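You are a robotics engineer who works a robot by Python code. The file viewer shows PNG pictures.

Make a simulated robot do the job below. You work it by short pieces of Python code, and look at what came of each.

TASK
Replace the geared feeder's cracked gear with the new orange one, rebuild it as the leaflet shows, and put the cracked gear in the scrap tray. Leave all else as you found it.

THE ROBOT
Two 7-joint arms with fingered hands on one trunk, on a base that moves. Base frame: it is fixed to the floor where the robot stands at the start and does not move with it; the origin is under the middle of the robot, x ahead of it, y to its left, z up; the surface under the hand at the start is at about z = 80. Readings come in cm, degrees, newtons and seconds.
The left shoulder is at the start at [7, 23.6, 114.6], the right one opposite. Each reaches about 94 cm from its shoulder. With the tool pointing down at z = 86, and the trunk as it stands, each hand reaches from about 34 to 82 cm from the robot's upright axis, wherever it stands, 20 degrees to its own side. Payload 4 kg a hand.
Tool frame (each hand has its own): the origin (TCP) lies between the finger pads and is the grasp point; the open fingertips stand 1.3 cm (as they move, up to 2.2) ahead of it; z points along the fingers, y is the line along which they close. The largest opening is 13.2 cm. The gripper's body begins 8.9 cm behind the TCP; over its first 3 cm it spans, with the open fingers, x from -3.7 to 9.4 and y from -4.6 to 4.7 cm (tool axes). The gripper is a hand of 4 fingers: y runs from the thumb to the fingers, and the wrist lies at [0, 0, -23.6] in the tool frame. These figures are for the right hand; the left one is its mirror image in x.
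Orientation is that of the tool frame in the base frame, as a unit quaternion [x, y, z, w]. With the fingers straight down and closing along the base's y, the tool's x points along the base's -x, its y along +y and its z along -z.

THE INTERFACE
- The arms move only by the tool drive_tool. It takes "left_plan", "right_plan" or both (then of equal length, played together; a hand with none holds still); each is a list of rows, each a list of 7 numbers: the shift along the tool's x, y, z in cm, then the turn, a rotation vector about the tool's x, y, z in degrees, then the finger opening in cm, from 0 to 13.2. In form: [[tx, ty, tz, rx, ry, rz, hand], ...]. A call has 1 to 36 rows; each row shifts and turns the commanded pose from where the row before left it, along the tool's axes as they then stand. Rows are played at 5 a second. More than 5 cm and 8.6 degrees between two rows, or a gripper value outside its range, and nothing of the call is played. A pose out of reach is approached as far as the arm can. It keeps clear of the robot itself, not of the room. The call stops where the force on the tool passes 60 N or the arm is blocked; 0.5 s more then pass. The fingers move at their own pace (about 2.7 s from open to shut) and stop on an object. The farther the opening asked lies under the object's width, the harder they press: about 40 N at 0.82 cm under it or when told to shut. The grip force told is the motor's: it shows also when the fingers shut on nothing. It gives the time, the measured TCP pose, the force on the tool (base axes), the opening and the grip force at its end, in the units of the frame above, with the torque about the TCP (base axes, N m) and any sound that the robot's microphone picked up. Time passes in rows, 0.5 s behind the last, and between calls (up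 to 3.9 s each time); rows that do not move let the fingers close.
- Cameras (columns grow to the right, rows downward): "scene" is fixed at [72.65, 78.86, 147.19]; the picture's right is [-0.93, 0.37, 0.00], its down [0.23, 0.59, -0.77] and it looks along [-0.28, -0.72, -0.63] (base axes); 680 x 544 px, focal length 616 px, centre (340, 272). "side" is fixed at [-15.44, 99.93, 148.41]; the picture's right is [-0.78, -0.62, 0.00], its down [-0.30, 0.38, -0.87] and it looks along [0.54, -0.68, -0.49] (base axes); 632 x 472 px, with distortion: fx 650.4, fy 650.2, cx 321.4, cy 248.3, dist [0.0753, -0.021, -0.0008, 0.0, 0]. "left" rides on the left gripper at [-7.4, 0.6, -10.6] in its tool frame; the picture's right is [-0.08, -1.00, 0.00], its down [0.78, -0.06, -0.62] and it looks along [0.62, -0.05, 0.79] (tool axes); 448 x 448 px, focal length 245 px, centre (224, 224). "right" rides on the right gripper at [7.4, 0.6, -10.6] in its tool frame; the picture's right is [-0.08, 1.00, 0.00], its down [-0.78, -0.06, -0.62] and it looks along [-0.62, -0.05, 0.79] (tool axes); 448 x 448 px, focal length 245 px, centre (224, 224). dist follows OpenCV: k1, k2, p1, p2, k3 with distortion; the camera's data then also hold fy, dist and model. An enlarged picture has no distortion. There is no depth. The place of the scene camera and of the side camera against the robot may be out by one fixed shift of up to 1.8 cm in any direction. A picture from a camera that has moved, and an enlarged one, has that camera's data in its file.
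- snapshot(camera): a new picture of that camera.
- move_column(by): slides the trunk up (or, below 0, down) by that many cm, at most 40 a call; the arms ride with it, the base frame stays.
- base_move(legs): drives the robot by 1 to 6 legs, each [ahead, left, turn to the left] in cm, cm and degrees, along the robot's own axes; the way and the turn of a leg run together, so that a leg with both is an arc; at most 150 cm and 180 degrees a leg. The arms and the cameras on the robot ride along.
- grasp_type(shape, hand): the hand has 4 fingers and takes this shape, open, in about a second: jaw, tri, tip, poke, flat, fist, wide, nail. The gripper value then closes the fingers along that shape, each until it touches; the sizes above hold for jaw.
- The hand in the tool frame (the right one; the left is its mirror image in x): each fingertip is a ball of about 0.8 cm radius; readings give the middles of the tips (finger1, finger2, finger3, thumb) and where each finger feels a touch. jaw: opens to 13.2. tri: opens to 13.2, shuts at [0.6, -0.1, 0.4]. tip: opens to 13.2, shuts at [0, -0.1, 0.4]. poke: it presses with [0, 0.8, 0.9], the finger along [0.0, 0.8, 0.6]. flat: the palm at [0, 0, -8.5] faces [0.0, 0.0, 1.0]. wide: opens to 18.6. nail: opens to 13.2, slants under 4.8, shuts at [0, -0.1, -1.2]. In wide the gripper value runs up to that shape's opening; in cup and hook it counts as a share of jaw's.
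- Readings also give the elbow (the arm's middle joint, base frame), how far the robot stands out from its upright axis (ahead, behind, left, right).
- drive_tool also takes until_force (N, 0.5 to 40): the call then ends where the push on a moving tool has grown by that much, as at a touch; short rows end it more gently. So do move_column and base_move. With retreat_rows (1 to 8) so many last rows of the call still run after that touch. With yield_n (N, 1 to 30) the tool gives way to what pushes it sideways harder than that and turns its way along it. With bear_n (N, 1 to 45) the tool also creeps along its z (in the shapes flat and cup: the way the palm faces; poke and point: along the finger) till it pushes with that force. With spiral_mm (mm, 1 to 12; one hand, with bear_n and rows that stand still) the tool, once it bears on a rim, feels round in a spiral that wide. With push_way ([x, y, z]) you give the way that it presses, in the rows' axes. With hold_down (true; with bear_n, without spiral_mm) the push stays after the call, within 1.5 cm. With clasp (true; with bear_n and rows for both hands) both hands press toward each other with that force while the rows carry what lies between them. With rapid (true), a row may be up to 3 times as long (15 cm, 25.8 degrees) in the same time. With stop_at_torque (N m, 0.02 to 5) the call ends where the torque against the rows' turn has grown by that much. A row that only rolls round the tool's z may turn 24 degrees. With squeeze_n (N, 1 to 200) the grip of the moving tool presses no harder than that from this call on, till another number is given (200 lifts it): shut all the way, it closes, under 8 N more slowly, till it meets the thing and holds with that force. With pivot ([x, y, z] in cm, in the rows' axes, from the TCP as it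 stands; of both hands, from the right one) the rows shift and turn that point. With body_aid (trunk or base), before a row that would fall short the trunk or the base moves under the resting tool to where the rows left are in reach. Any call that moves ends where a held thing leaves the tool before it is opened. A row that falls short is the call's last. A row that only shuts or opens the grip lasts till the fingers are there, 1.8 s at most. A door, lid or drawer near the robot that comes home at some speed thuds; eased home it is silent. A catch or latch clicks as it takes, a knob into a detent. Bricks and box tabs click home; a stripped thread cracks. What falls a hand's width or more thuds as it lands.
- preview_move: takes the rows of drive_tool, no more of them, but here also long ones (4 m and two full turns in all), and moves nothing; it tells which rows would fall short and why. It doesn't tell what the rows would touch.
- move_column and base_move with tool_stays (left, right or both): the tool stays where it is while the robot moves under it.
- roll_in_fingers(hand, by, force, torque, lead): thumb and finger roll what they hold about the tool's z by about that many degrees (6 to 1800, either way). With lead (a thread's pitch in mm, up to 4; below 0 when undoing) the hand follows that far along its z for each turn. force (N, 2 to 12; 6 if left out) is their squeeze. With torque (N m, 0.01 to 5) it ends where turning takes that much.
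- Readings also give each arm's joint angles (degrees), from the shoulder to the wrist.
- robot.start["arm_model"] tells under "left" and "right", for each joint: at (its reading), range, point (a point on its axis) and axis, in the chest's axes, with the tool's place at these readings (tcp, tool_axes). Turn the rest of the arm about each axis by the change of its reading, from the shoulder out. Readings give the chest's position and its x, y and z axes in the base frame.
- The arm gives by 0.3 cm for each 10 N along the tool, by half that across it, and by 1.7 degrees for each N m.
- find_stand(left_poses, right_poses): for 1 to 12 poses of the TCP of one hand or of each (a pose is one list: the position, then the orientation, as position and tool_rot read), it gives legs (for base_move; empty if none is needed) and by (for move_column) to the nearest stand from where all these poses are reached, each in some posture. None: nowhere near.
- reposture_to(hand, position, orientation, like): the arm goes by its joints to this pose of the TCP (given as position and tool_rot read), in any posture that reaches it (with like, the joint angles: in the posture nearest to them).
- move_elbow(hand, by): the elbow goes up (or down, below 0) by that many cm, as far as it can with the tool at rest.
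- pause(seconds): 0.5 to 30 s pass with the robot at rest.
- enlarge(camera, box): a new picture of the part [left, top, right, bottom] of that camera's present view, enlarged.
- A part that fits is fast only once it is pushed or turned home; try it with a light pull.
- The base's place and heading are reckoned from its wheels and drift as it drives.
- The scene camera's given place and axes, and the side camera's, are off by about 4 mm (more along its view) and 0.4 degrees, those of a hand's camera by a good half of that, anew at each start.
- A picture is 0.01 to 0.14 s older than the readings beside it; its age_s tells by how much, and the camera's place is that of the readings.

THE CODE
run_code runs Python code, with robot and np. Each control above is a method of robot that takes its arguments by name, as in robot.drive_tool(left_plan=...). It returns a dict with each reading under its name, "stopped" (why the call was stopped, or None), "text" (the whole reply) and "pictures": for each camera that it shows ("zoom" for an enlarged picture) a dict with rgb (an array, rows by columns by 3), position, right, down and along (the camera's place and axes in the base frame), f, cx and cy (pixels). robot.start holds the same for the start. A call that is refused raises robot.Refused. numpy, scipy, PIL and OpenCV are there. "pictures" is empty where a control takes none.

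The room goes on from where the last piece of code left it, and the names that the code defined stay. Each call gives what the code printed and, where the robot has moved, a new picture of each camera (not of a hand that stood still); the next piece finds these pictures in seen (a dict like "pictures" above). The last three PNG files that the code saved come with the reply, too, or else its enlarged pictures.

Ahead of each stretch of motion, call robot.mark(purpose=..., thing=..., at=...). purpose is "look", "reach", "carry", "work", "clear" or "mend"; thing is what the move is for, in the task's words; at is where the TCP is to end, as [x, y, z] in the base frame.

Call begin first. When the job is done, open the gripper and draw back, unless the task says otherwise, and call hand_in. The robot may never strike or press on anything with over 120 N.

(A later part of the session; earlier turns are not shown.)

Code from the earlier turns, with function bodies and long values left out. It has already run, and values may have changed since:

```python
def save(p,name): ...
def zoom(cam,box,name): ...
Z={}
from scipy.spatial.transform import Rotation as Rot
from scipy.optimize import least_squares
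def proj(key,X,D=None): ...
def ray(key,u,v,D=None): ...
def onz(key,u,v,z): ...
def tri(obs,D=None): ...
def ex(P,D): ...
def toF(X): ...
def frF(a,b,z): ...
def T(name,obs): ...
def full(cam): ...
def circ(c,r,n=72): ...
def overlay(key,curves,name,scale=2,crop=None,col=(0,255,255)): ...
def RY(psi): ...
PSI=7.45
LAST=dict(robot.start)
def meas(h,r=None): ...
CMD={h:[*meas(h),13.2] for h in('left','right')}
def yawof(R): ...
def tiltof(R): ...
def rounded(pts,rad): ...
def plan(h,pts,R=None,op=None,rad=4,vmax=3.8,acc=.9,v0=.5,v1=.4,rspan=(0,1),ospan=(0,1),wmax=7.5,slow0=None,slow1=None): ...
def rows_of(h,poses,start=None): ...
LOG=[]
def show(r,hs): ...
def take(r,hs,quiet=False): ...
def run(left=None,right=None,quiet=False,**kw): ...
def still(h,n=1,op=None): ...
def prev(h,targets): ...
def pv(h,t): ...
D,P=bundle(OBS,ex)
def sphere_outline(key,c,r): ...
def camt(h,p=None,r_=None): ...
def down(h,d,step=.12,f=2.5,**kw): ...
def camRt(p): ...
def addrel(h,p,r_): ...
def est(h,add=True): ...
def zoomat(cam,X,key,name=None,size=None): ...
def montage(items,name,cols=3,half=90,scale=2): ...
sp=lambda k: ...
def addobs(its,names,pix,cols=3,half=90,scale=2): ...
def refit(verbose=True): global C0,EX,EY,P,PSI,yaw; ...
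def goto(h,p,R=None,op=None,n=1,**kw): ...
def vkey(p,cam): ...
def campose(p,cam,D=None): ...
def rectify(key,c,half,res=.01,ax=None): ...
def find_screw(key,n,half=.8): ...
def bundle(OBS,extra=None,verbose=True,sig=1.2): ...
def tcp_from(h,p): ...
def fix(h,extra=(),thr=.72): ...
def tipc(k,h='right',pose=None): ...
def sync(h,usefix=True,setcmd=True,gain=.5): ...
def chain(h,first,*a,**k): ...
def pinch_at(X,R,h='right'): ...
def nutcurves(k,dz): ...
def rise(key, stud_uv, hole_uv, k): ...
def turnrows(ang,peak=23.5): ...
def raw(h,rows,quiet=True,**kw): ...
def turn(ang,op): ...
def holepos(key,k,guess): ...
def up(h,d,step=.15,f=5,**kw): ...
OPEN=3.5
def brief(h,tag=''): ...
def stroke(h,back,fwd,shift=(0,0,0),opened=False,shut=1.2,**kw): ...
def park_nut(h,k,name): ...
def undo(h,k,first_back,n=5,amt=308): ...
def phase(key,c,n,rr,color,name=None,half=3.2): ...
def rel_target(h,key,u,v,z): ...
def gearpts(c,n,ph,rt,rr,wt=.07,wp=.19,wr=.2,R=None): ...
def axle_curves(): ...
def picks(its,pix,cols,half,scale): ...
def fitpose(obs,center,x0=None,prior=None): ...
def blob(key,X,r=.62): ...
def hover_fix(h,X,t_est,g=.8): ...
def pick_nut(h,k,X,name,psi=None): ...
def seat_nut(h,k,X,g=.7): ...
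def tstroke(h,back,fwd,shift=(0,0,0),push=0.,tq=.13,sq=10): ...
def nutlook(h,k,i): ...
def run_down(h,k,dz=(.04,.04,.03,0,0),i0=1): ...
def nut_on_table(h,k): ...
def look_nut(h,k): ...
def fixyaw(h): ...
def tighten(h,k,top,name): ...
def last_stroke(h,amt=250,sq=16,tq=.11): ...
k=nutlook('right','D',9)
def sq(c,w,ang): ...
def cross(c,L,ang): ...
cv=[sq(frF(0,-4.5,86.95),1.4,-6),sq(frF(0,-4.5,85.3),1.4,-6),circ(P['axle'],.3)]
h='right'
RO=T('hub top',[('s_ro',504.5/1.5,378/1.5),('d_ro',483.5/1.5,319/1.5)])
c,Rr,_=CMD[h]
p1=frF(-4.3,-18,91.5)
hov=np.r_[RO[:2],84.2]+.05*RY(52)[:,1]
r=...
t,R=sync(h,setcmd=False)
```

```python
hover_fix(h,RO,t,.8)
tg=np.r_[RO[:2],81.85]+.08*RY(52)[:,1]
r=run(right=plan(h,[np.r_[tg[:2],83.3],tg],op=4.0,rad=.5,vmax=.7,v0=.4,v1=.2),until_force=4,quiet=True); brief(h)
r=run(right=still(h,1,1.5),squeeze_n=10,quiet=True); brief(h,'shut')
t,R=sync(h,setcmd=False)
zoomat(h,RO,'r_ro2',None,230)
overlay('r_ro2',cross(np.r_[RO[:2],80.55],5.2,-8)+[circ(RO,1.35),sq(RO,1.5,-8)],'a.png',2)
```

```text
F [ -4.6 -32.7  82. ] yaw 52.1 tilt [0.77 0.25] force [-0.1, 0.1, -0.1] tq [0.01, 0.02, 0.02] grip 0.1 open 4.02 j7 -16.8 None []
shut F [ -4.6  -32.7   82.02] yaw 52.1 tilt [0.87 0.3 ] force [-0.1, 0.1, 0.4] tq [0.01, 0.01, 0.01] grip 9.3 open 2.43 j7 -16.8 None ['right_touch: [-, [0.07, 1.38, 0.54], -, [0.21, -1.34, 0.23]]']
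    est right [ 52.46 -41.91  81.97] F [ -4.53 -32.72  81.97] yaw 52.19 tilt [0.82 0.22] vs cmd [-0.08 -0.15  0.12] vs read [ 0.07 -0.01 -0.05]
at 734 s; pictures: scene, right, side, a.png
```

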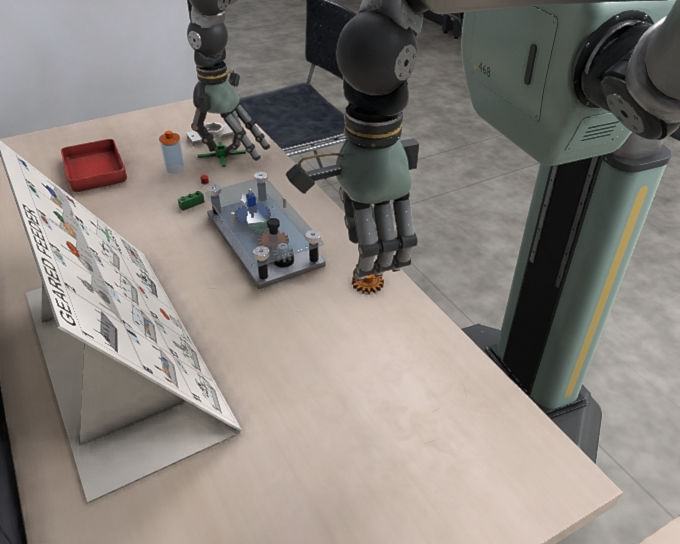

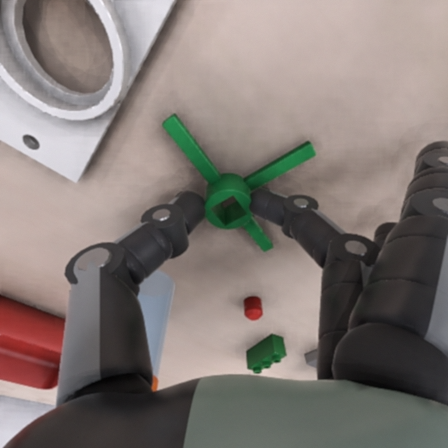

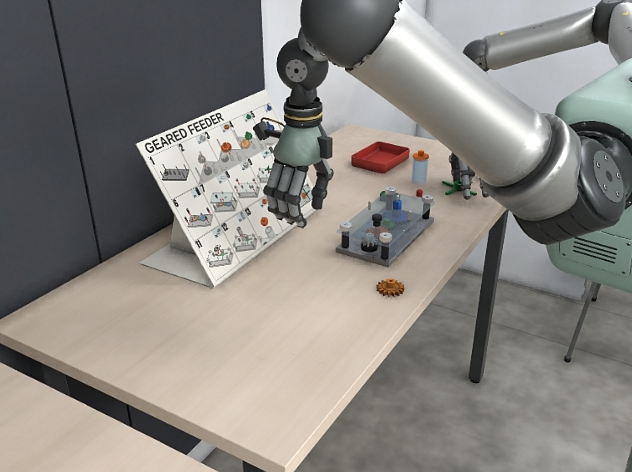

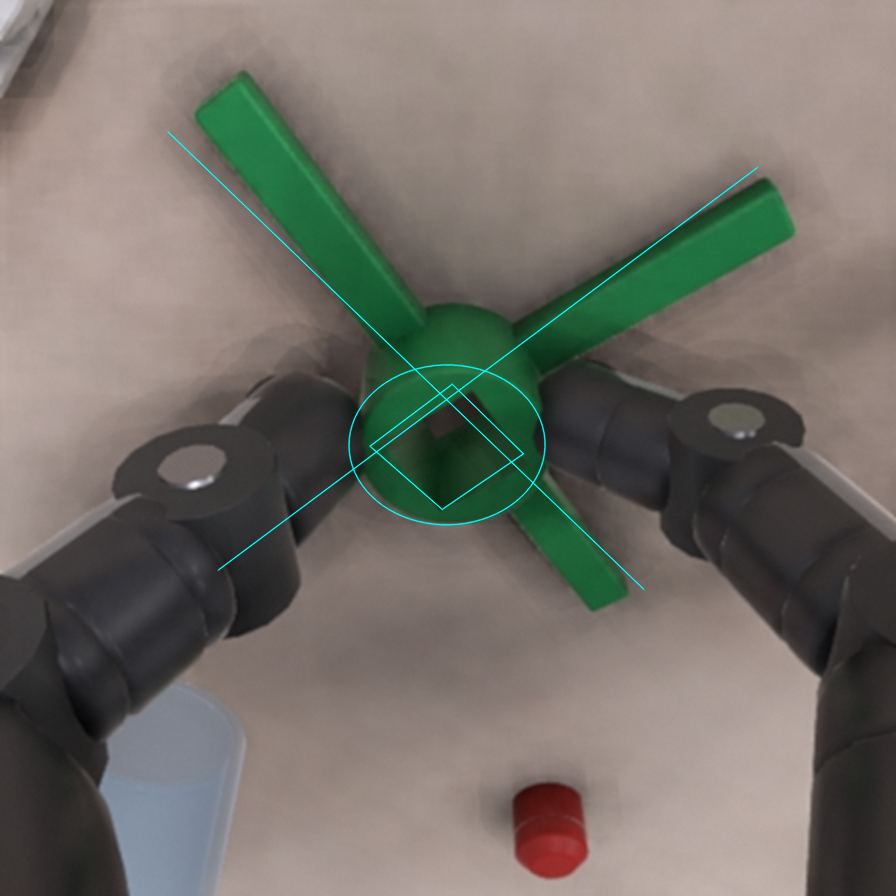

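```python
tips=[onz('r_ro2',u/2,v/2,80.55) for u,v in((221,96),(782,206),(610,600))]
print([toF(x).round(2) for x in tips])
cen=(tips[0]+tips[2])/2
angs=[(np.degrees(np.arctan2(*(x-cen)[[1,0]]))-PSI+45)%90-45 for x in tips]; print('centre',toF(cen),angs,[np.linalg.norm(x-cen) for x in tips])
tc,Rc=tcp_from(h,Z['r_ro2']); off=Rc.T@(np.r_[cen[:2],81.83]-tc); print('hub top in tool',off)
th=np.mean(angs); psi=52+(-6-th); print('psi',psi)
R2=RY(psi); AX=P['axle']
print(pv(h,[(np.r_[CMD[h][0][:2],91.5],CMD[h][1]),(np.r_[AX[:2],91.5],R2),(np.r_[AX[:2],87],R2)]))
robot.mark(purpose='carry',thing='green rotor',at=np.r_[AX[:2],87.2].tolist())
c=CMD[h][0]; top=np.r_[AX[:2],89.6]-np.r_[(R2@off)[:2],0]
r=run(right=plan(h,[np.r_[c[:2],92.],np.r_[top[:2],92.3],top+[0,0,1.1]],R2,rad=[4,1.5],vmax=2.6,acc=.6,v0=.3,v1=.25,slow1=(1.,.45),rspan=(.2,.8)),quiet=True); brief(h,'over shaft')
t,R=sync(h,setcmd=False)
def rotor_curves(c,th):
    c=np.asarray(c); return cross(c-[0,0,1.28],5.2,th)+[circ(c,1.35),sq(c,1.5,th),sq(c-[0,0,1.83],1.5,th)]
shaft=[sq(frF(0,-4.5,86.9),1.4,-6),circ(P['axle'],.3)]
Xr=t+R@off; print(toF(Xr))
zoomat(h,Xr,'r_ro3',None,230); zoomat('scene',Xr-[0,0,2],'s_ro3'); zoomat('side',Xr-[0,0,2],'d_ro3')
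cv=rotor_curves(Xr,-6)+shaft
overlay('r_ro3',cv,'a.png',2); overlay('s_ro3',cv,'b.png',2,(100,100,580,440)); overlay('d_ro3',cv,'c.png',2,(80,80,560,400))
```

```text
[array([ -5.88, -37.51,  80.55]), array([ -9.42, -31.27,  80.55]), array([ -3.09, -27.74,  80.55])]
centre [ -4.49 -32.63  80.55] [np.float64(-15.94153802658765), np.float64(-15.3834920296529), np.float64(-15.941538026587565)] [np.float64(5.078775122562621), np.float64(5.111422082240901), np.float64(5.07877512256262)]
hub top in tool [-0.06  0.09  0.1 ]
psi 61.75552269427604
every row is in reach
over shaft F [-0.23 -4.62 90.77] yaw 61.7 tilt [0.9  0.27] force [0.2, -1.0, -1.1] tq [0.01, -0.02, -0.03] grip 10.3 open 2.32 j7 12.2 None ['right_touch: [-, [0.04, 1.36, 0.41], -, [0.1, -1.33, 0.28]]']
    fix right ['scNL', 'scNR', 'scFR'] [-0.08 -0.07  0.01 -0.03  0.06  0.04] cost 1.5
    est right [ 53.17 -13.51  90.79] F [-0.13 -4.65 90.79] yaw 61.70 tilt [1.   0.19] vs cmd [-0.16 -0.08  0.09] vs read [ 0.11 -0.02  0.02]
[-0.16 -4.55 90.69]
at 739 s; pictures: scene, right, side, a.png, b.png, c.png
```

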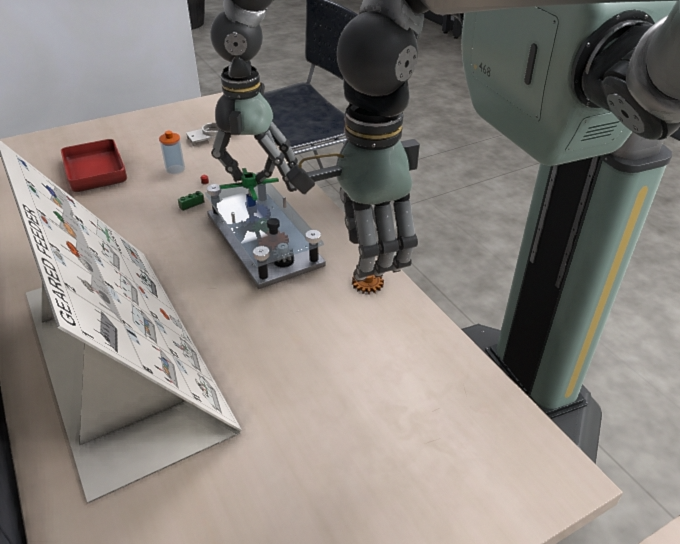

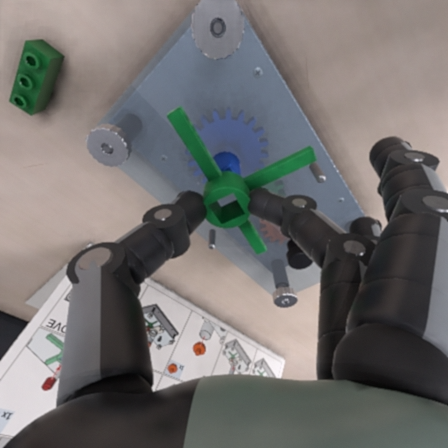

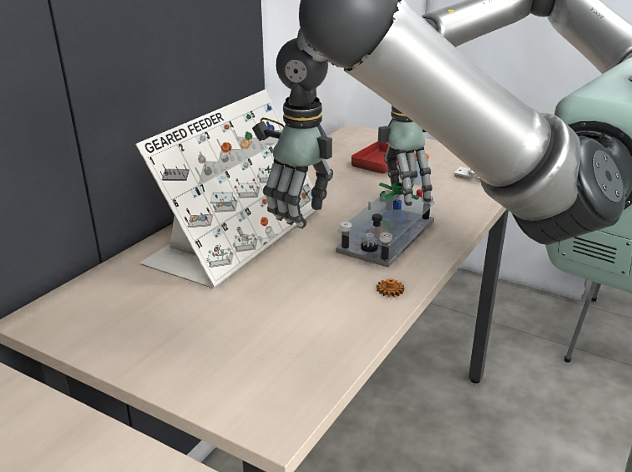

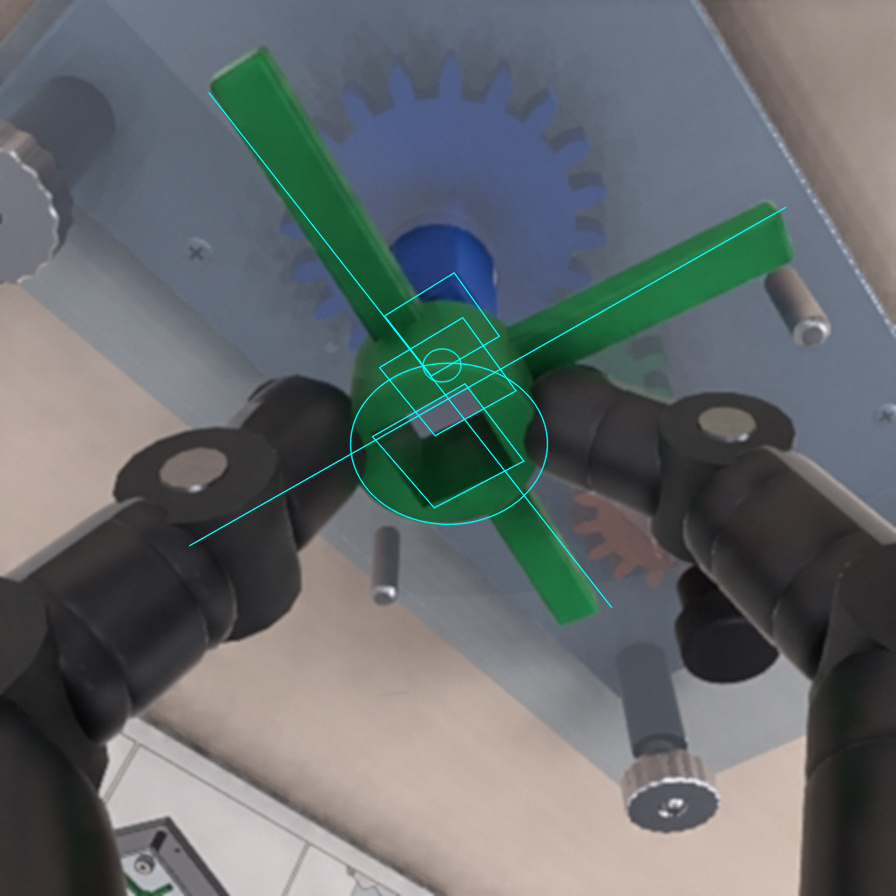

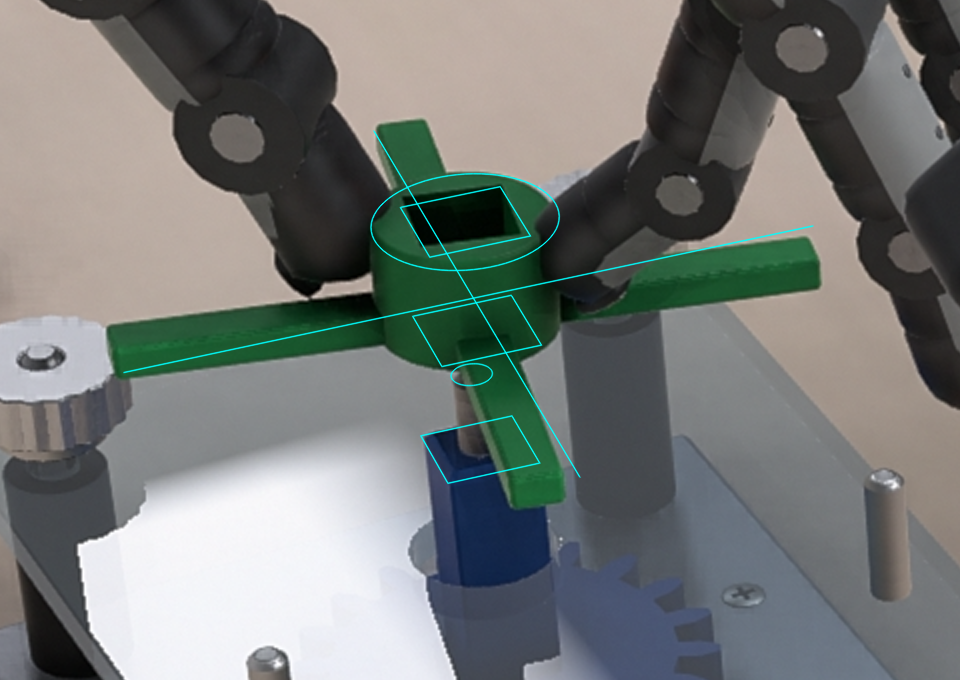

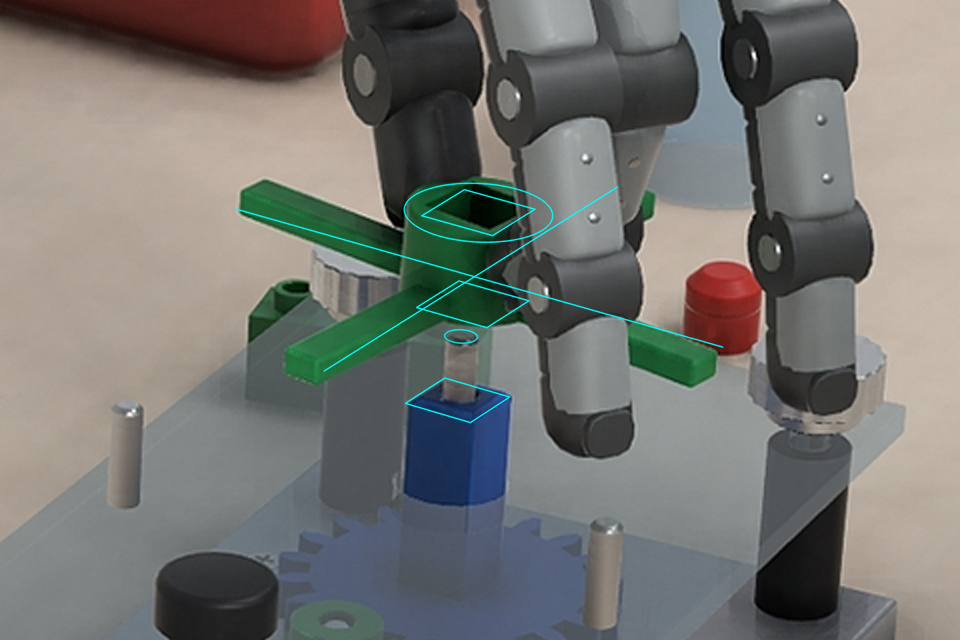

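```python
def rotor_fit(obs,c0,th0):
    a=np.radians(th0+PSI); u=np.array([np.cos(a),np.sin(a),0]); v=np.array([-u[1],u[0],0])
    D={'+a':u,'-a':-u,'+b':v,'-b':-v}
    def model(x,n):
        p=np.array([0,0,1.83]) if n=='top' else D[n]*x[6]+[0,0,.58]
        return c0+x[:3]+Rot.from_rotvec(x[3:6],degrees=True).apply(p)
    s=least_squares(lambda x:np.concatenate([(proj(k,model(x,n))-uv)/(1 if k[0] in 'sd' else 1.5) for k,uv,n in obs]),np.r_[np.zeros(6),5.1])
    x=s.x; print('res',s.fun.round(1)); Rr=Rot.from_rotvec(x[3:6],degrees=True).as_matrix()
    print('bottom centre',toF(c0+x[:3]),'theta',th0+x[5],'rotvec',x[3:6],'L',x[6],'axis',Rr[:,2]); return c0+x[:3],Rr,th0+x[5]
H=lambda u,v:np.array([u/2,v/2]); S=lambda u,v:np.array([100+u/2,100+v/2]); Dd=lambda u,v:np.array([80+u/2,80+v/2])
obs=[('r_ro3',H(238,64),'-b'),('r_ro3',H(782,229),'-a'),('r_ro3',H(580,617),'+b'),
('s_ro3',S(401,121),'-b'),('s_ro3',S(111,337),'+a'),('s_ro3',S(814,248),'-a'),('s_ro3',S(537,478),'+b'),('s_ro3',S(463,213),'top'),
('d_ro3',Dd(252,186),'+a'),('d_ro3',Dd(301,355),'+b'),('d_ro3',Dd(705,358),'-a')]
cb,Rr,th=rotor_fit(obs,Xr-[0,0,1.83],-6)
zoomat('scene',frF(0,-4.5,86.3),'s_sh');zoomat('side',frF(0,-4.5,86.3),'d_sh')
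cv=[sq(frF(0,-4.5,86.85),1.4,-6),sq(frF(0,-4.5,85.6),1.4,-6),circ(P['axle'],.3)]
overlay('s_sh',cv,'a.png',5,(280,200,400,340)); overlay('d_sh',cv,'b.png',5,(256,170,376,300))
```

```text
res [-1.6  0.8  1.2  1.1 -0.4  0.1  0.3 -0.2 -0.2 -0.3  0.2  0.  -0.1 -1.3 -0.6  1.7  1.   0.1  0.6  0.7  0.4  0.7]
bottom centre [-0.1  -4.68 88.89] theta -11.666296252766767 rotvec [ 0.11 -2.09 -5.67] L 5.167159560884034 axis [-0.04 -0.    1.  ]
at 739 s; pictures: a.png, b.png
```

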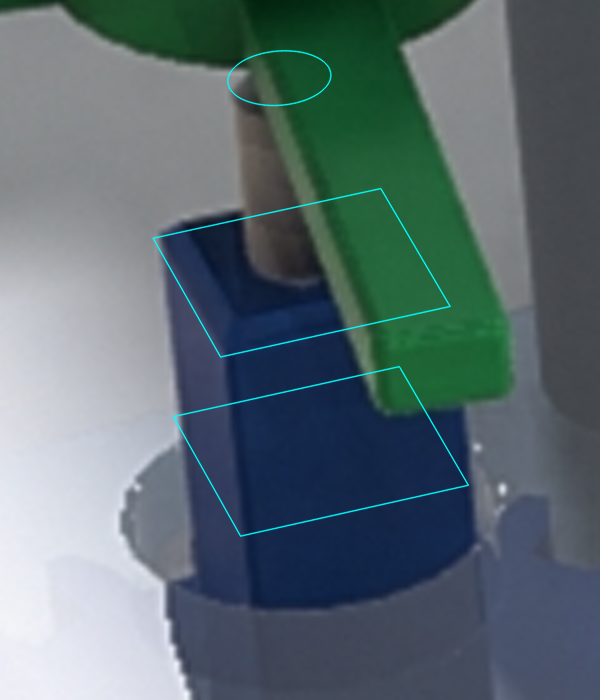

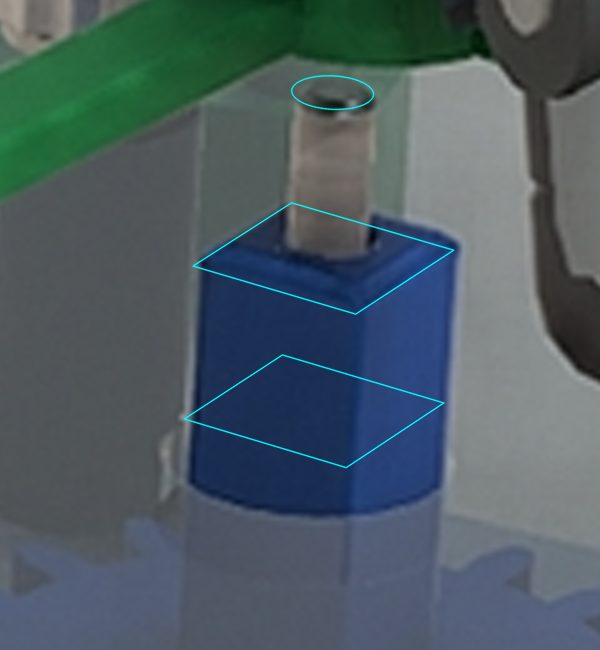

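```python
SH=frF(-.04,-4.5,86.95)
def relmove(h,t,part,goal,dR,g=.8):
    """command pose that takes a held part's point to goal while turning it by dR"""
    c,R,o=CMD[h]; e=goal-part; e[:2]*=g
    return c+e+dR@(t-part)-(t-part), dR@R
dR=Rot.from_rotvec([-.1,1.9,5.7],degrees=True).as_matrix()
p2,R2=relmove(h,t,cb,np.r_[SH[:2],87.25],dR,.85)
c=CMD[h][0]
r=run(right=plan(h,[np.r_[p2[:2],c[2]-.45],p2],R2,rad=.3,vmax=.45,v0=.25,v1=.2,rspan=(0,.45)),until_force=4,quiet=True); brief(h)
t2,R_=sync(h,setcmd=False)
cb2=t2+R_@(R.T@(cb-t)); print(toF(cb2))
def rotor_look(cb2,tag):
    Xr=cb2+[0,0,1.83]
    zoomat(h,Xr,'r_ro'+tag,None,230); zoomat('scene',Xr-[0,0,1],'s_ro'+tag); zoomat('side',Xr-[0,0,1],'d_ro'+tag)
    cv=rotor_curves(np.r_[SH[:2],Xr[2]],-6)[:4]
    overlay('r_ro'+tag,cv,'a.png',2); overlay('s_ro'+tag,cv,'b.png',2,(100,100,580,440)); overlay('d_ro'+tag,cv,'c.png',2,(80,80,560,400))
rotor_look(cb2,'4')
```

```text
F [ 0.   -4.46 89.24] yaw 67.2 tilt [-1.14  0.07] force [0.3, 0.0, -0.4] tq [-0.01, 0.0, 0.02] grip 9.6 open 2.32 j7 5.4 None ['right_touch: [-, [-0.03, 1.29, 0.41], -, [0.06, -1.34, 0.31]]']
    fix right ['scNL', 'scFL', 'scNR', 'scFR'] [ 0.05  0.   -0.1  -0.04 -0.03  0.02] cost 1.6
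    est right [ 53.27 -13.36  89.23] F [-0.01 -4.52 89.23] yaw 67.38 tilt [-1.13  0.09] vs cmd [-0.15 -0.09  0.16] vs read [-0.   -0.06 -0.01]
[-0.05 -4.54 87.32]
at 740 s; pictures: scene, right, side, a.png, b.png, c.png
```

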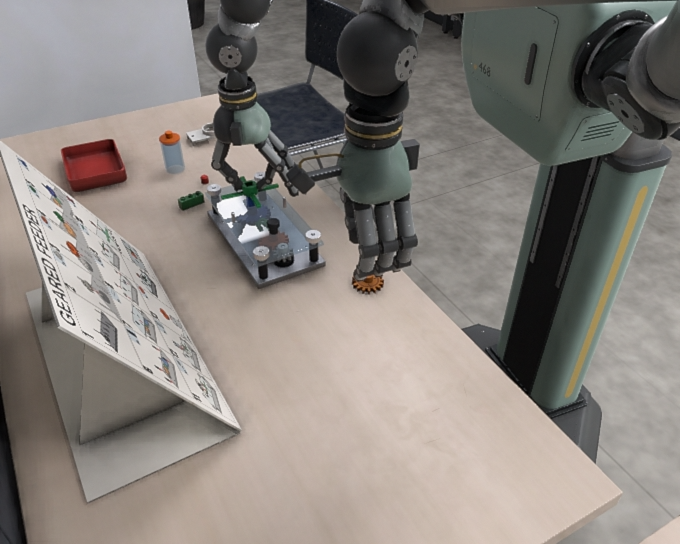

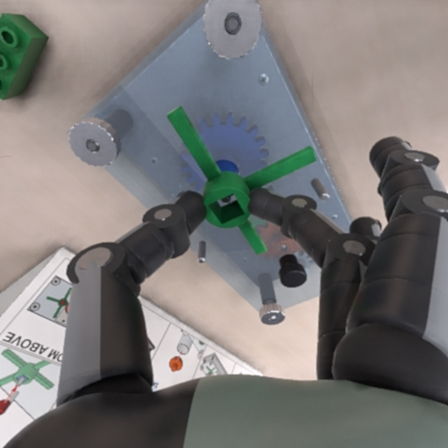

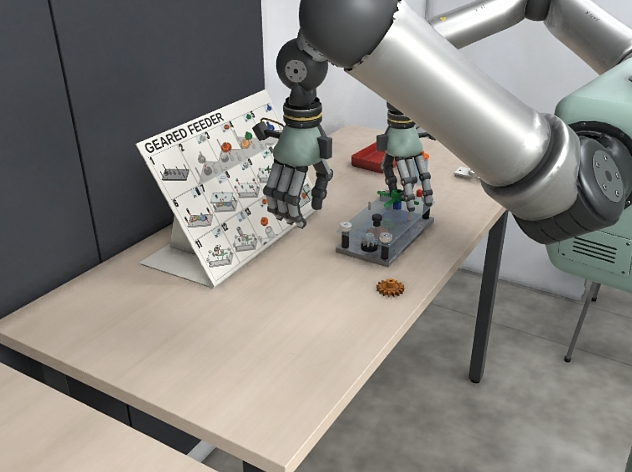

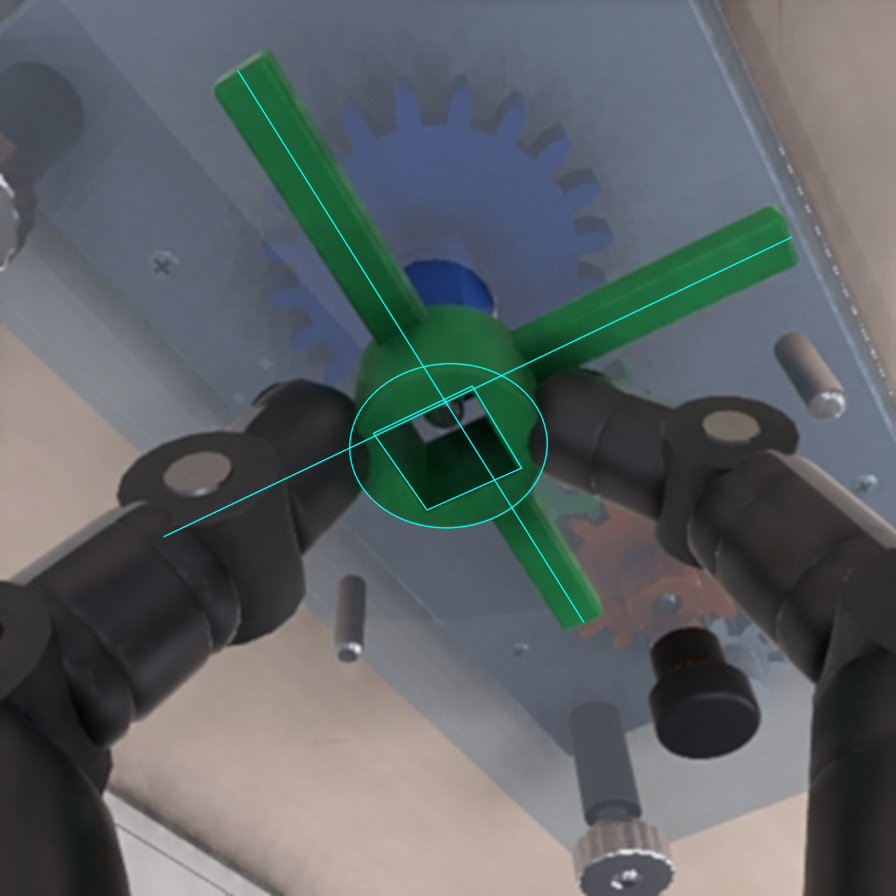

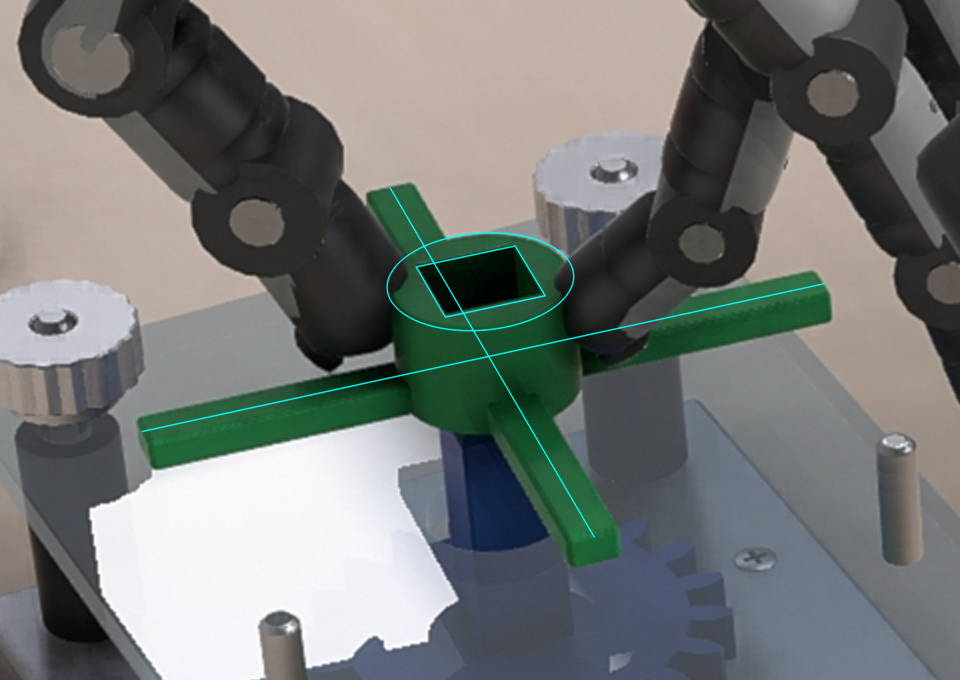

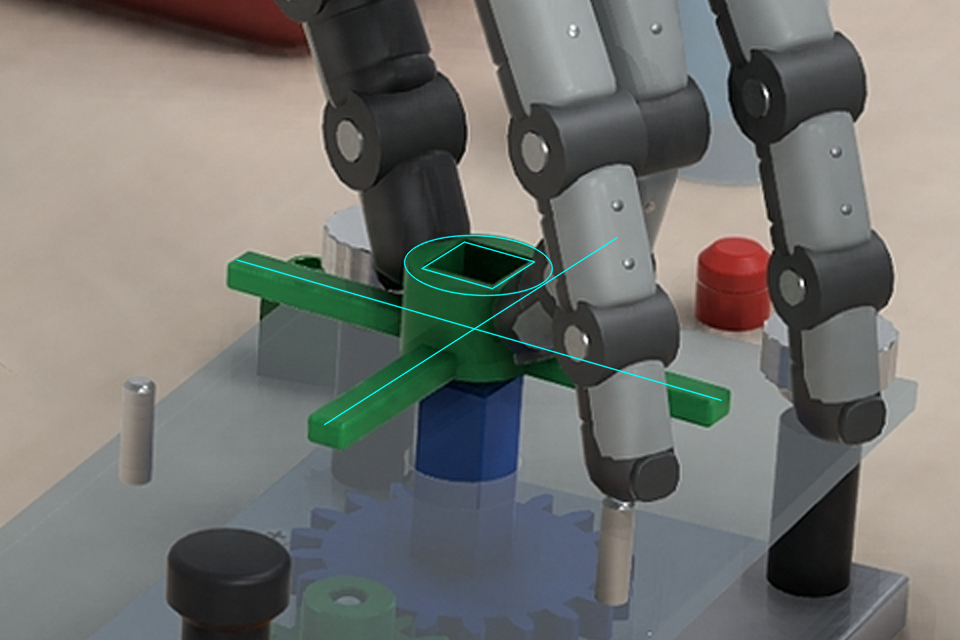

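```python
r=down(h,2.35,.16,5,yield_n=2,quiet=True); brief(h,'down')
t3,R3=sync(h,setcmd=False); cb3=t3+R3@(R.T@(cb-t)); print(toF(cb3))
rotor_look(np.r_[SH[:2],85.27],'5')
```

```text
fix right ['scFL', 'scNR', 'scFR'] [-0.03 -0.02 -0.09  0.03  0.03  0.02] cost 2.1
    est right [ 53.19 -13.3   87.  ] F [-0.08 -4.45 87.  ] yaw 67.35 tilt [-1.06  0.04] vs cmd [-0.23 -0.03  0.29] vs read [0.13 0.1  0.04]
down F [-0.22 -4.53 86.96] yaw 67.3 tilt [-1.11  0.22] force [0.7, -0.1, 4.5] tq [0.03, 0.02, -0.03] grip 9.4 open 2.31 j7 5.7 None ['right_touch: [-, [0.05, 1.38, 0.64], -, [0.14, -1.29, 0.39]]']
    fix right ['scFL', 'scNR', 'scFR'] [-0.03 -0.01 -0.08  0.01  0.04  0.  ] cost 1.3
    est right [ 53.18 -13.3   87.01] F [-0.08 -4.45 87.01] yaw 67.33 tilt [-1.07  0.02] vs cmd [-0.   -0.    0.01] vs read [0.12 0.1  0.05]
[-0.12 -4.48 85.11]
at 743 s; pictures: scene, right, side, a.png, b.png, c.png
```

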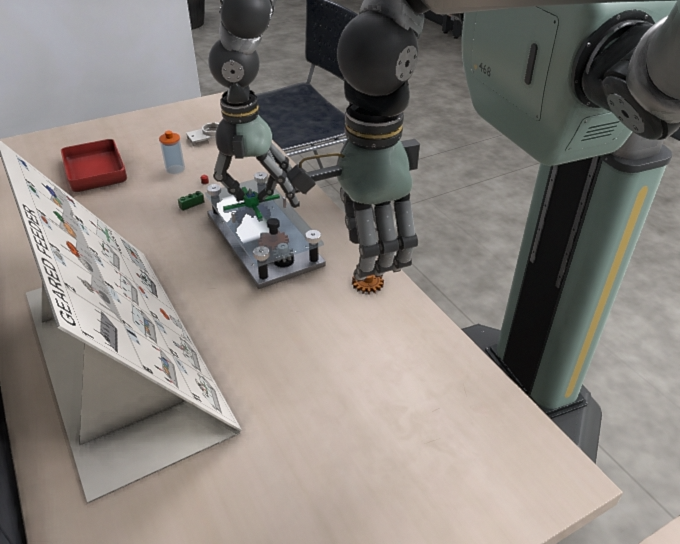

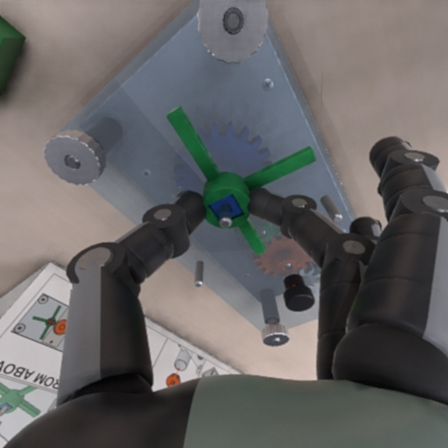

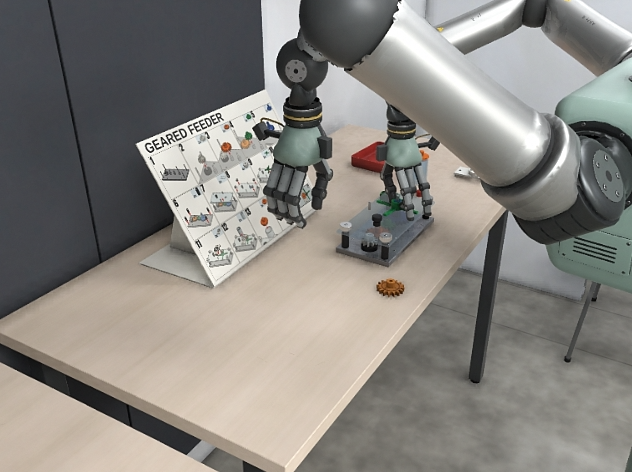

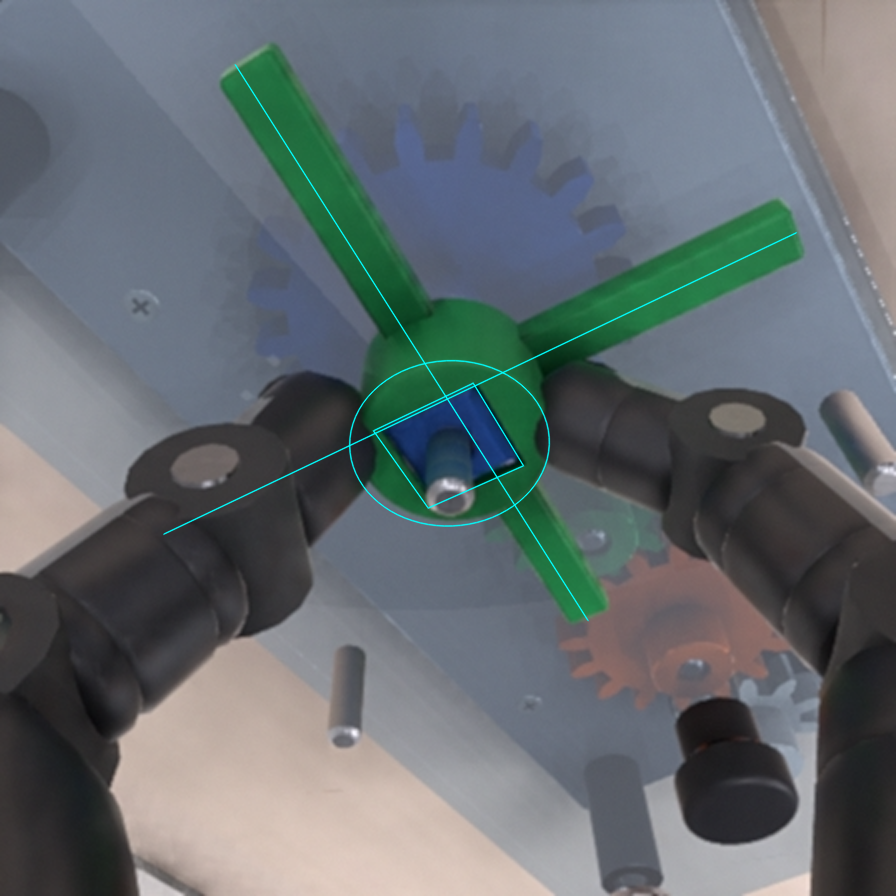

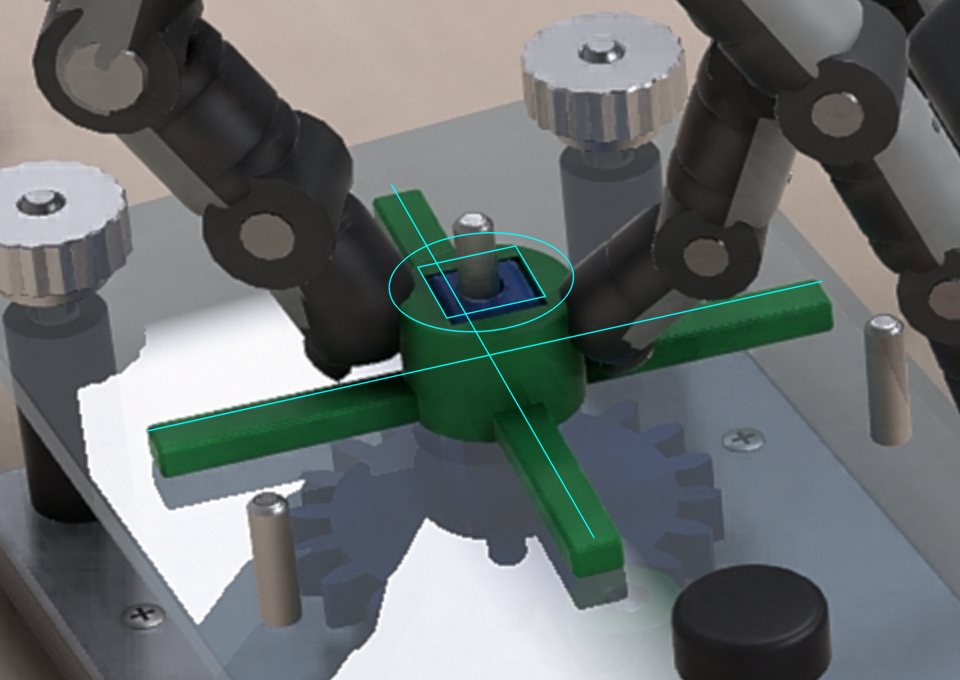

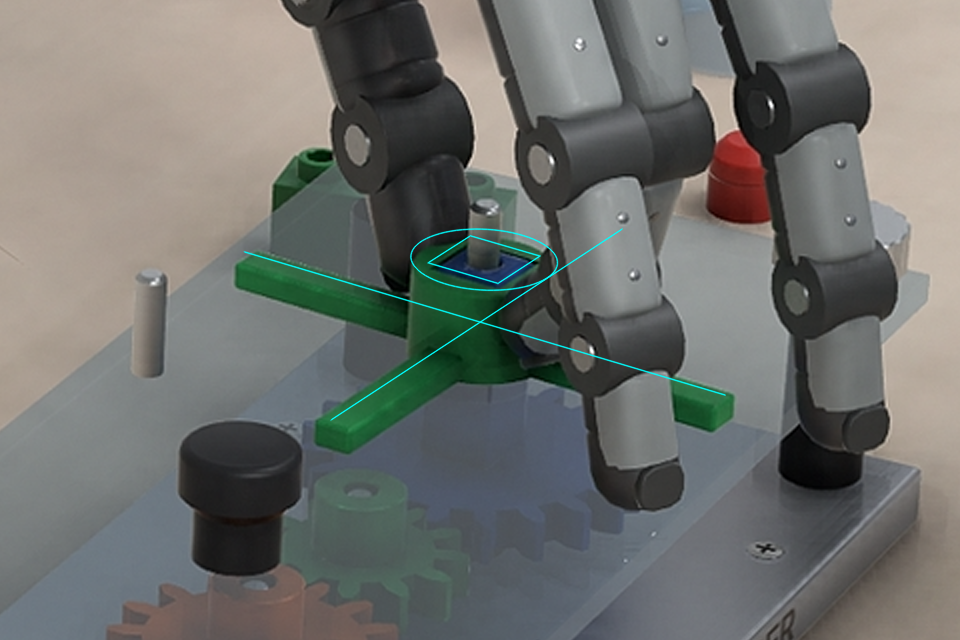

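```python
for i,L in enumerate(LOG):
    p=L.get('right_position')
    if p and abs(p[0]-53.3)<.6 and abs(p[1]+13.5)<.6 and p[2]>88.3 and i<60:
        print(i,L['text'].splitlines()[0][:60],p,L['right_contact_force'],L['right_finger_force'],L['right_opening'],L['stopped'],[l for l in L['text'].splitlines() if 'heard' in l or 'right_touch' in l or 'sound' in l])
RC=frF(2.6,-23.8,81.6)
zoomat('scene',RC-[0,0,.8],'s_rc'); zoomat('side',RC-[0,0,.8],'d_rc')
def capc(top): top=np.asarray(top); return [circ(top,.45),circ(top-[0,0,.35],.8),circ(top-[0,0,1.6],.8)]
overlay('s_rc',capc(RC),'a.png',5,(290,220,390,320)); overlay('d_rc',capc(RC),'b.png',5,(266,186,366,286))
```

```text
11 t: 35.3 [52.97, -13.17, 91.11] [-0.6, -0.6, -0.4] 0.0 3.63 None []
12 t: 36.3 [53.35, -13.32, 88.66] [-0.3, 0.0, -0.7] 0.1 2.62 None []
13 t: 38.0 [53.3, -13.48, 88.58] [-1.3, -2.1, 0.0] 14.6 1.37 None ['right_touch: [-, [-0.08, 0.84, 0.45], -, [-0.03, -0.74, 0.19]]']
17 t: 49.3 [53.43, -13.42, 89.68] [0.1, 0.2, -0.4] 0.0 4.2 None []
at 743 s; pictures: a.png, b.png
```

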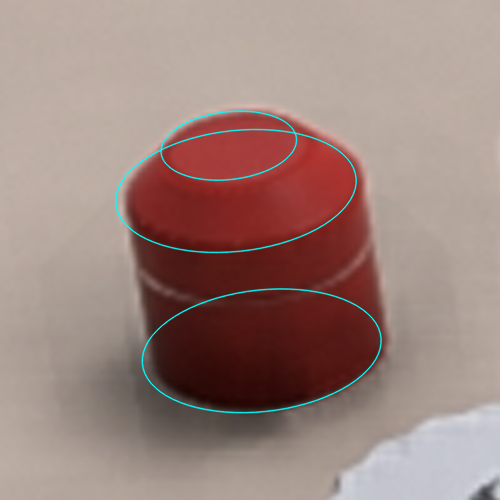

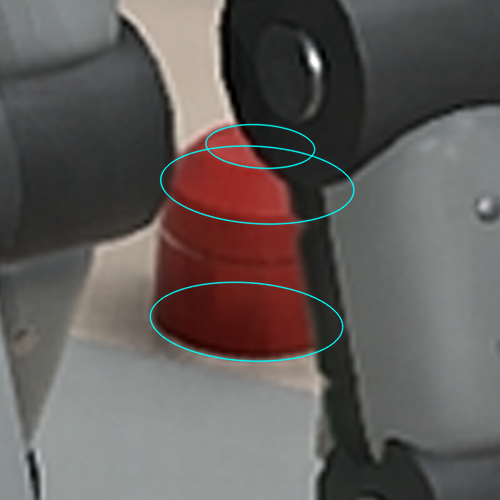

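```python
for i in range(13,17): print(i,'\n'.join(l for l in LOG[i]['text'].splitlines() if l.startswith(('t:','right_position','right_contact','right_finger_force','right_touch')) or 'hear' in l or 'sound' in l or 'stop' in l))
print([k for k in Z if 'leaf' in k or 'lf' in k or 'red' in k])
zoom('side',[135,85,325,290],'a.png')
```

```text
13 t: 38.0
right_position: [53.3, -13.48, 88.58]
right_contact_force: [-1.3, -2.1, 0.0]
right_finger_force: 14.6
right_touch: [-, [-0.08, 0.84, 0.45], -, [-0.03, -0.74, 0.19]]
14 t: 42.3
right_position: [58.39, -32.23, 82.39]
right_contact_force: [0.7, 0.3, 0.4]
right_finger_force: 6.8
right_touch: [-, [-0.13, 0.93, 0.51], -, [-0.11, -0.66, 0.38]]
heard: pop
15 t: 44.8
right_position: [58.55, -32.17, 81.54]
right_contact_force: [-0.3, 0.4, -0.3]
right_finger_force: 9.4
right_touch: [-, [-0.15, 0.88, 0.45], -, [-0.1, -0.71, 0.24]]
stopped in row 10 (right hand): the force on the tool changed by as much as was asked; the commanded pose now lies on the row's line, as far along as the tool got
16 t: 46.5
right_position: [58.37, -32.0, 81.6]
right_contact_force: [0.1, 0.3, 0.6]
right_finger_force: 0.0
['r_red0', 's_red', 'r_red', 'lf22scNL', 'lf24scNL', 'lf24scFL', 'lf26scNL', 'lf26scFL', 'lf26scNR', 'lf26scFR', 'lf27scNL', 'lf27scFL', 'lf33scNL', 'lf33scFL', 'lf33scNR', 'lf33scFR', 'lf34scNL', 'lf34scFL', 'lf34scNR', 'lf34scFR', 'lf35scNL', 'lf35scFL', 'lf35scNR', 'lf35scFR', 'lf39scNL', 'lf39scFL', 'lf39scNR', 'lf39scFR', 'lf40scNL', 'lf40scFL', 'lf40scNR', 'lf40scFR', 'lf41scNL', 'lf41scFL', 'lf41scNR', 'lf41scFR', 'lf42scNL', 'lf42scFL', 'lf42scNR', 'lf42scFR', 'lf43scNL', 'lf43scFL', 'lf43scNR', 'lf43scFR', 'lf44scNL', 'lf44scFL', 'lf44scNR', 'lf44scFR', 'lf45scNL', 'lf45scFL', 'lf45scNR', 'lf45scFR', 'lf47scNL', 'lf47scFL', 'lf47scNR',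 'lf47scFR', 'lf49scNL', 'lf49scFL', 'lf49scNR', 'lf49scFR', 'lf51scNL', 'lf51scFL', 'lf51scNR', 'lf51scFR', 'lf52scNL', 'lf52scFL', 'lf52scNR', 'lf52scFR', 'lf53scNL', 'lf53scFL', 'lf53scNR', 'lf53scFR', 'lf54scNL', 'lf54scFL', 'lf60scNL', 'lf60scFL', 'lf60scNR', 'lf61scNL', 'lf61scFL', 'lf61scNR', 'lf62scNL', 'lf62scFL', 'lf62scNR', 'lf62scFR', 'lf63scNL', 'lf63scFL', 'lf63scNR', 'lf63scFR', 'lf64scNL', 'lf64scFL', 'lf64scNR', 'lf64scFR', 'lf65scNL', 'lf65scFL', 'lf66scNL', 'lf66scFL']
at 743 s; pictures: a.png
```

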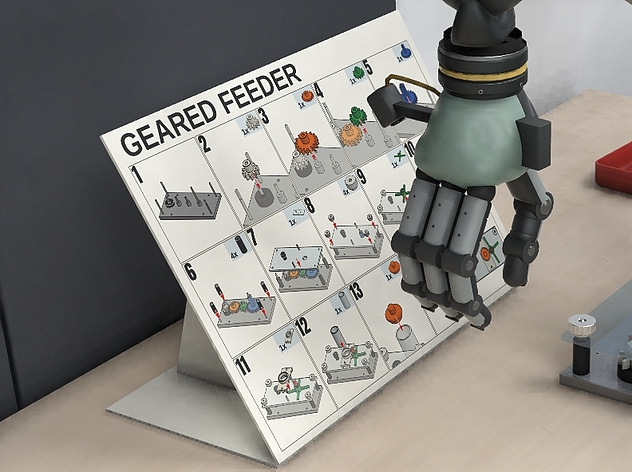

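```python
RC=frF(2.55,-23.78,81.6)
robot.mark(purpose='reach',thing='red cap',at=np.r_[RC[:2],81.55].tolist())
c,Rr,_=CMD[h]; R9=RY(97.5)
hov=np.r_[RC[:2],83.6]+.05*R9[:,1]
r=run(right=chain(h,[[c.copy(),Rr,3.9]],[np.r_[c[:2],91.5],np.r_[hov[:2],91.5],hov],R9,op=3.2,rad=[2.5,4],vmax=2.6,acc=.6,v0=.35,v1=.3,rspan=(.15,.8),ospan=(.3,.8)),quiet=True); brief(h)
t,R=sync(h,setcmd=False)
zoomat(h,RC,'r_rc',None,110); overlay('r_rc',capc(RC),'a.png',1.6)
```

```text
F [  2.47 -23.8   83.39] yaw 97.5 tilt [ 0.5  -0.13] force [0.6, -0.2, -0.2] tq [0.02, 0.02, -0.03] grip 0.1 open 3.0 j7 -52.4 None []
    est right [ 58.27 -32.08  83.38] F [  2.52 -23.73  83.38] yaw 97.54 tilt [ 0.41 -0.16] vs cmd [ 0.01  0.05 -0.22] vs read [ 0.03  0.07 -0.01]
at 749 s; pictures: scene, right, side, a.png
```

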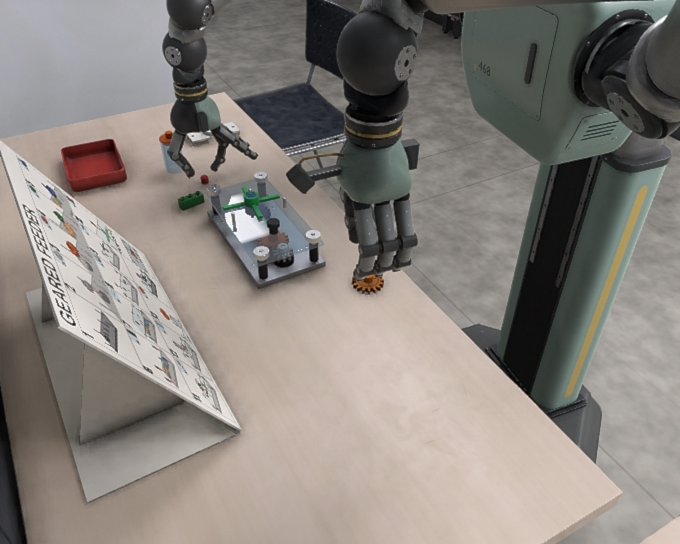

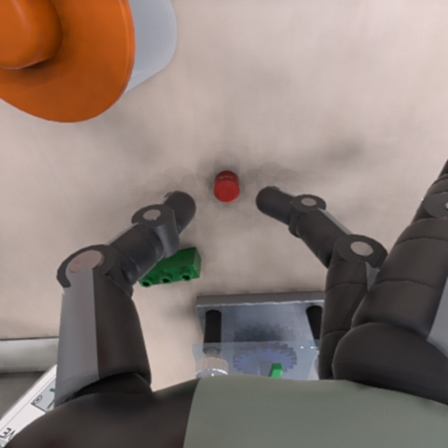

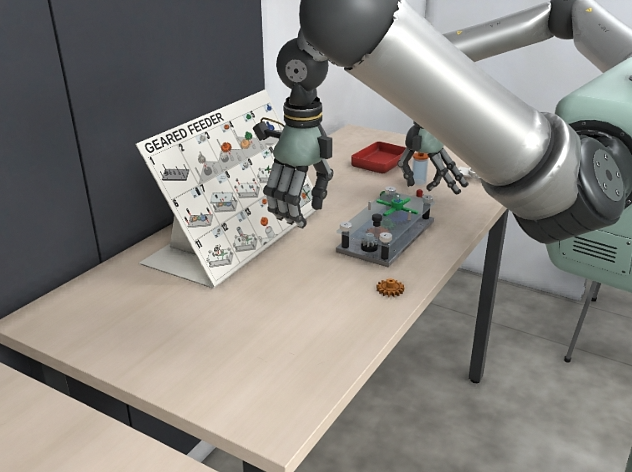

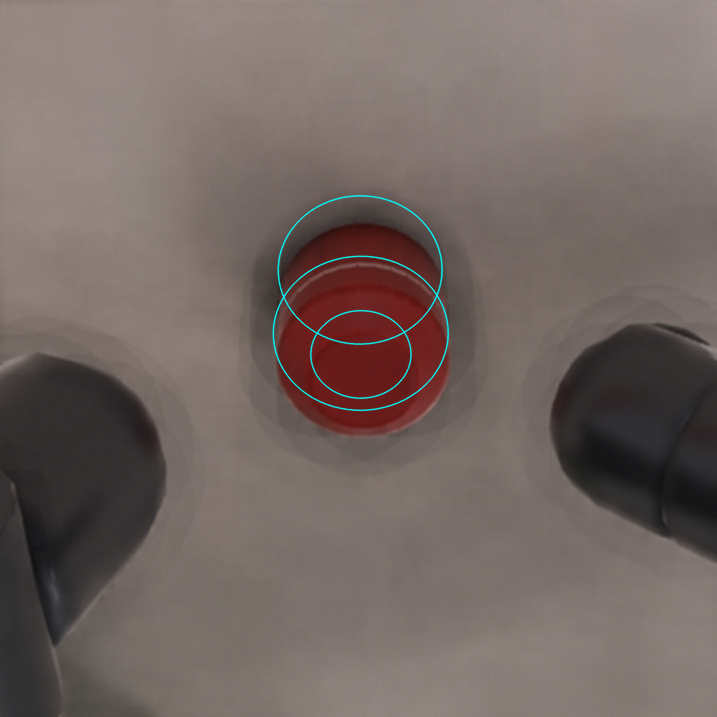

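```python
zoomat('scene',RC+[0,0,.5],'s_rc'); zoomat('side',RC+[0,0,.5],'d_rc')
overlay('s_rc',capc(RC)+tipc('s_rc',h,(t,R))[1::2],'a.png',3,(210,170,470,370)); overlay('d_rc',capc(RC)+tipc('d_rc',h,(t,R))[1::2],'b.png',3,(186,136,446,336))
Xh=onz('r_rc',364/1.6,360/1.6,81.25); print(toF(Xh), toF(t))
```

```text
[  2.54 -23.52  81.25] [  2.52 -23.73  83.38]
at 749 s; pictures: a.png, b.png
```

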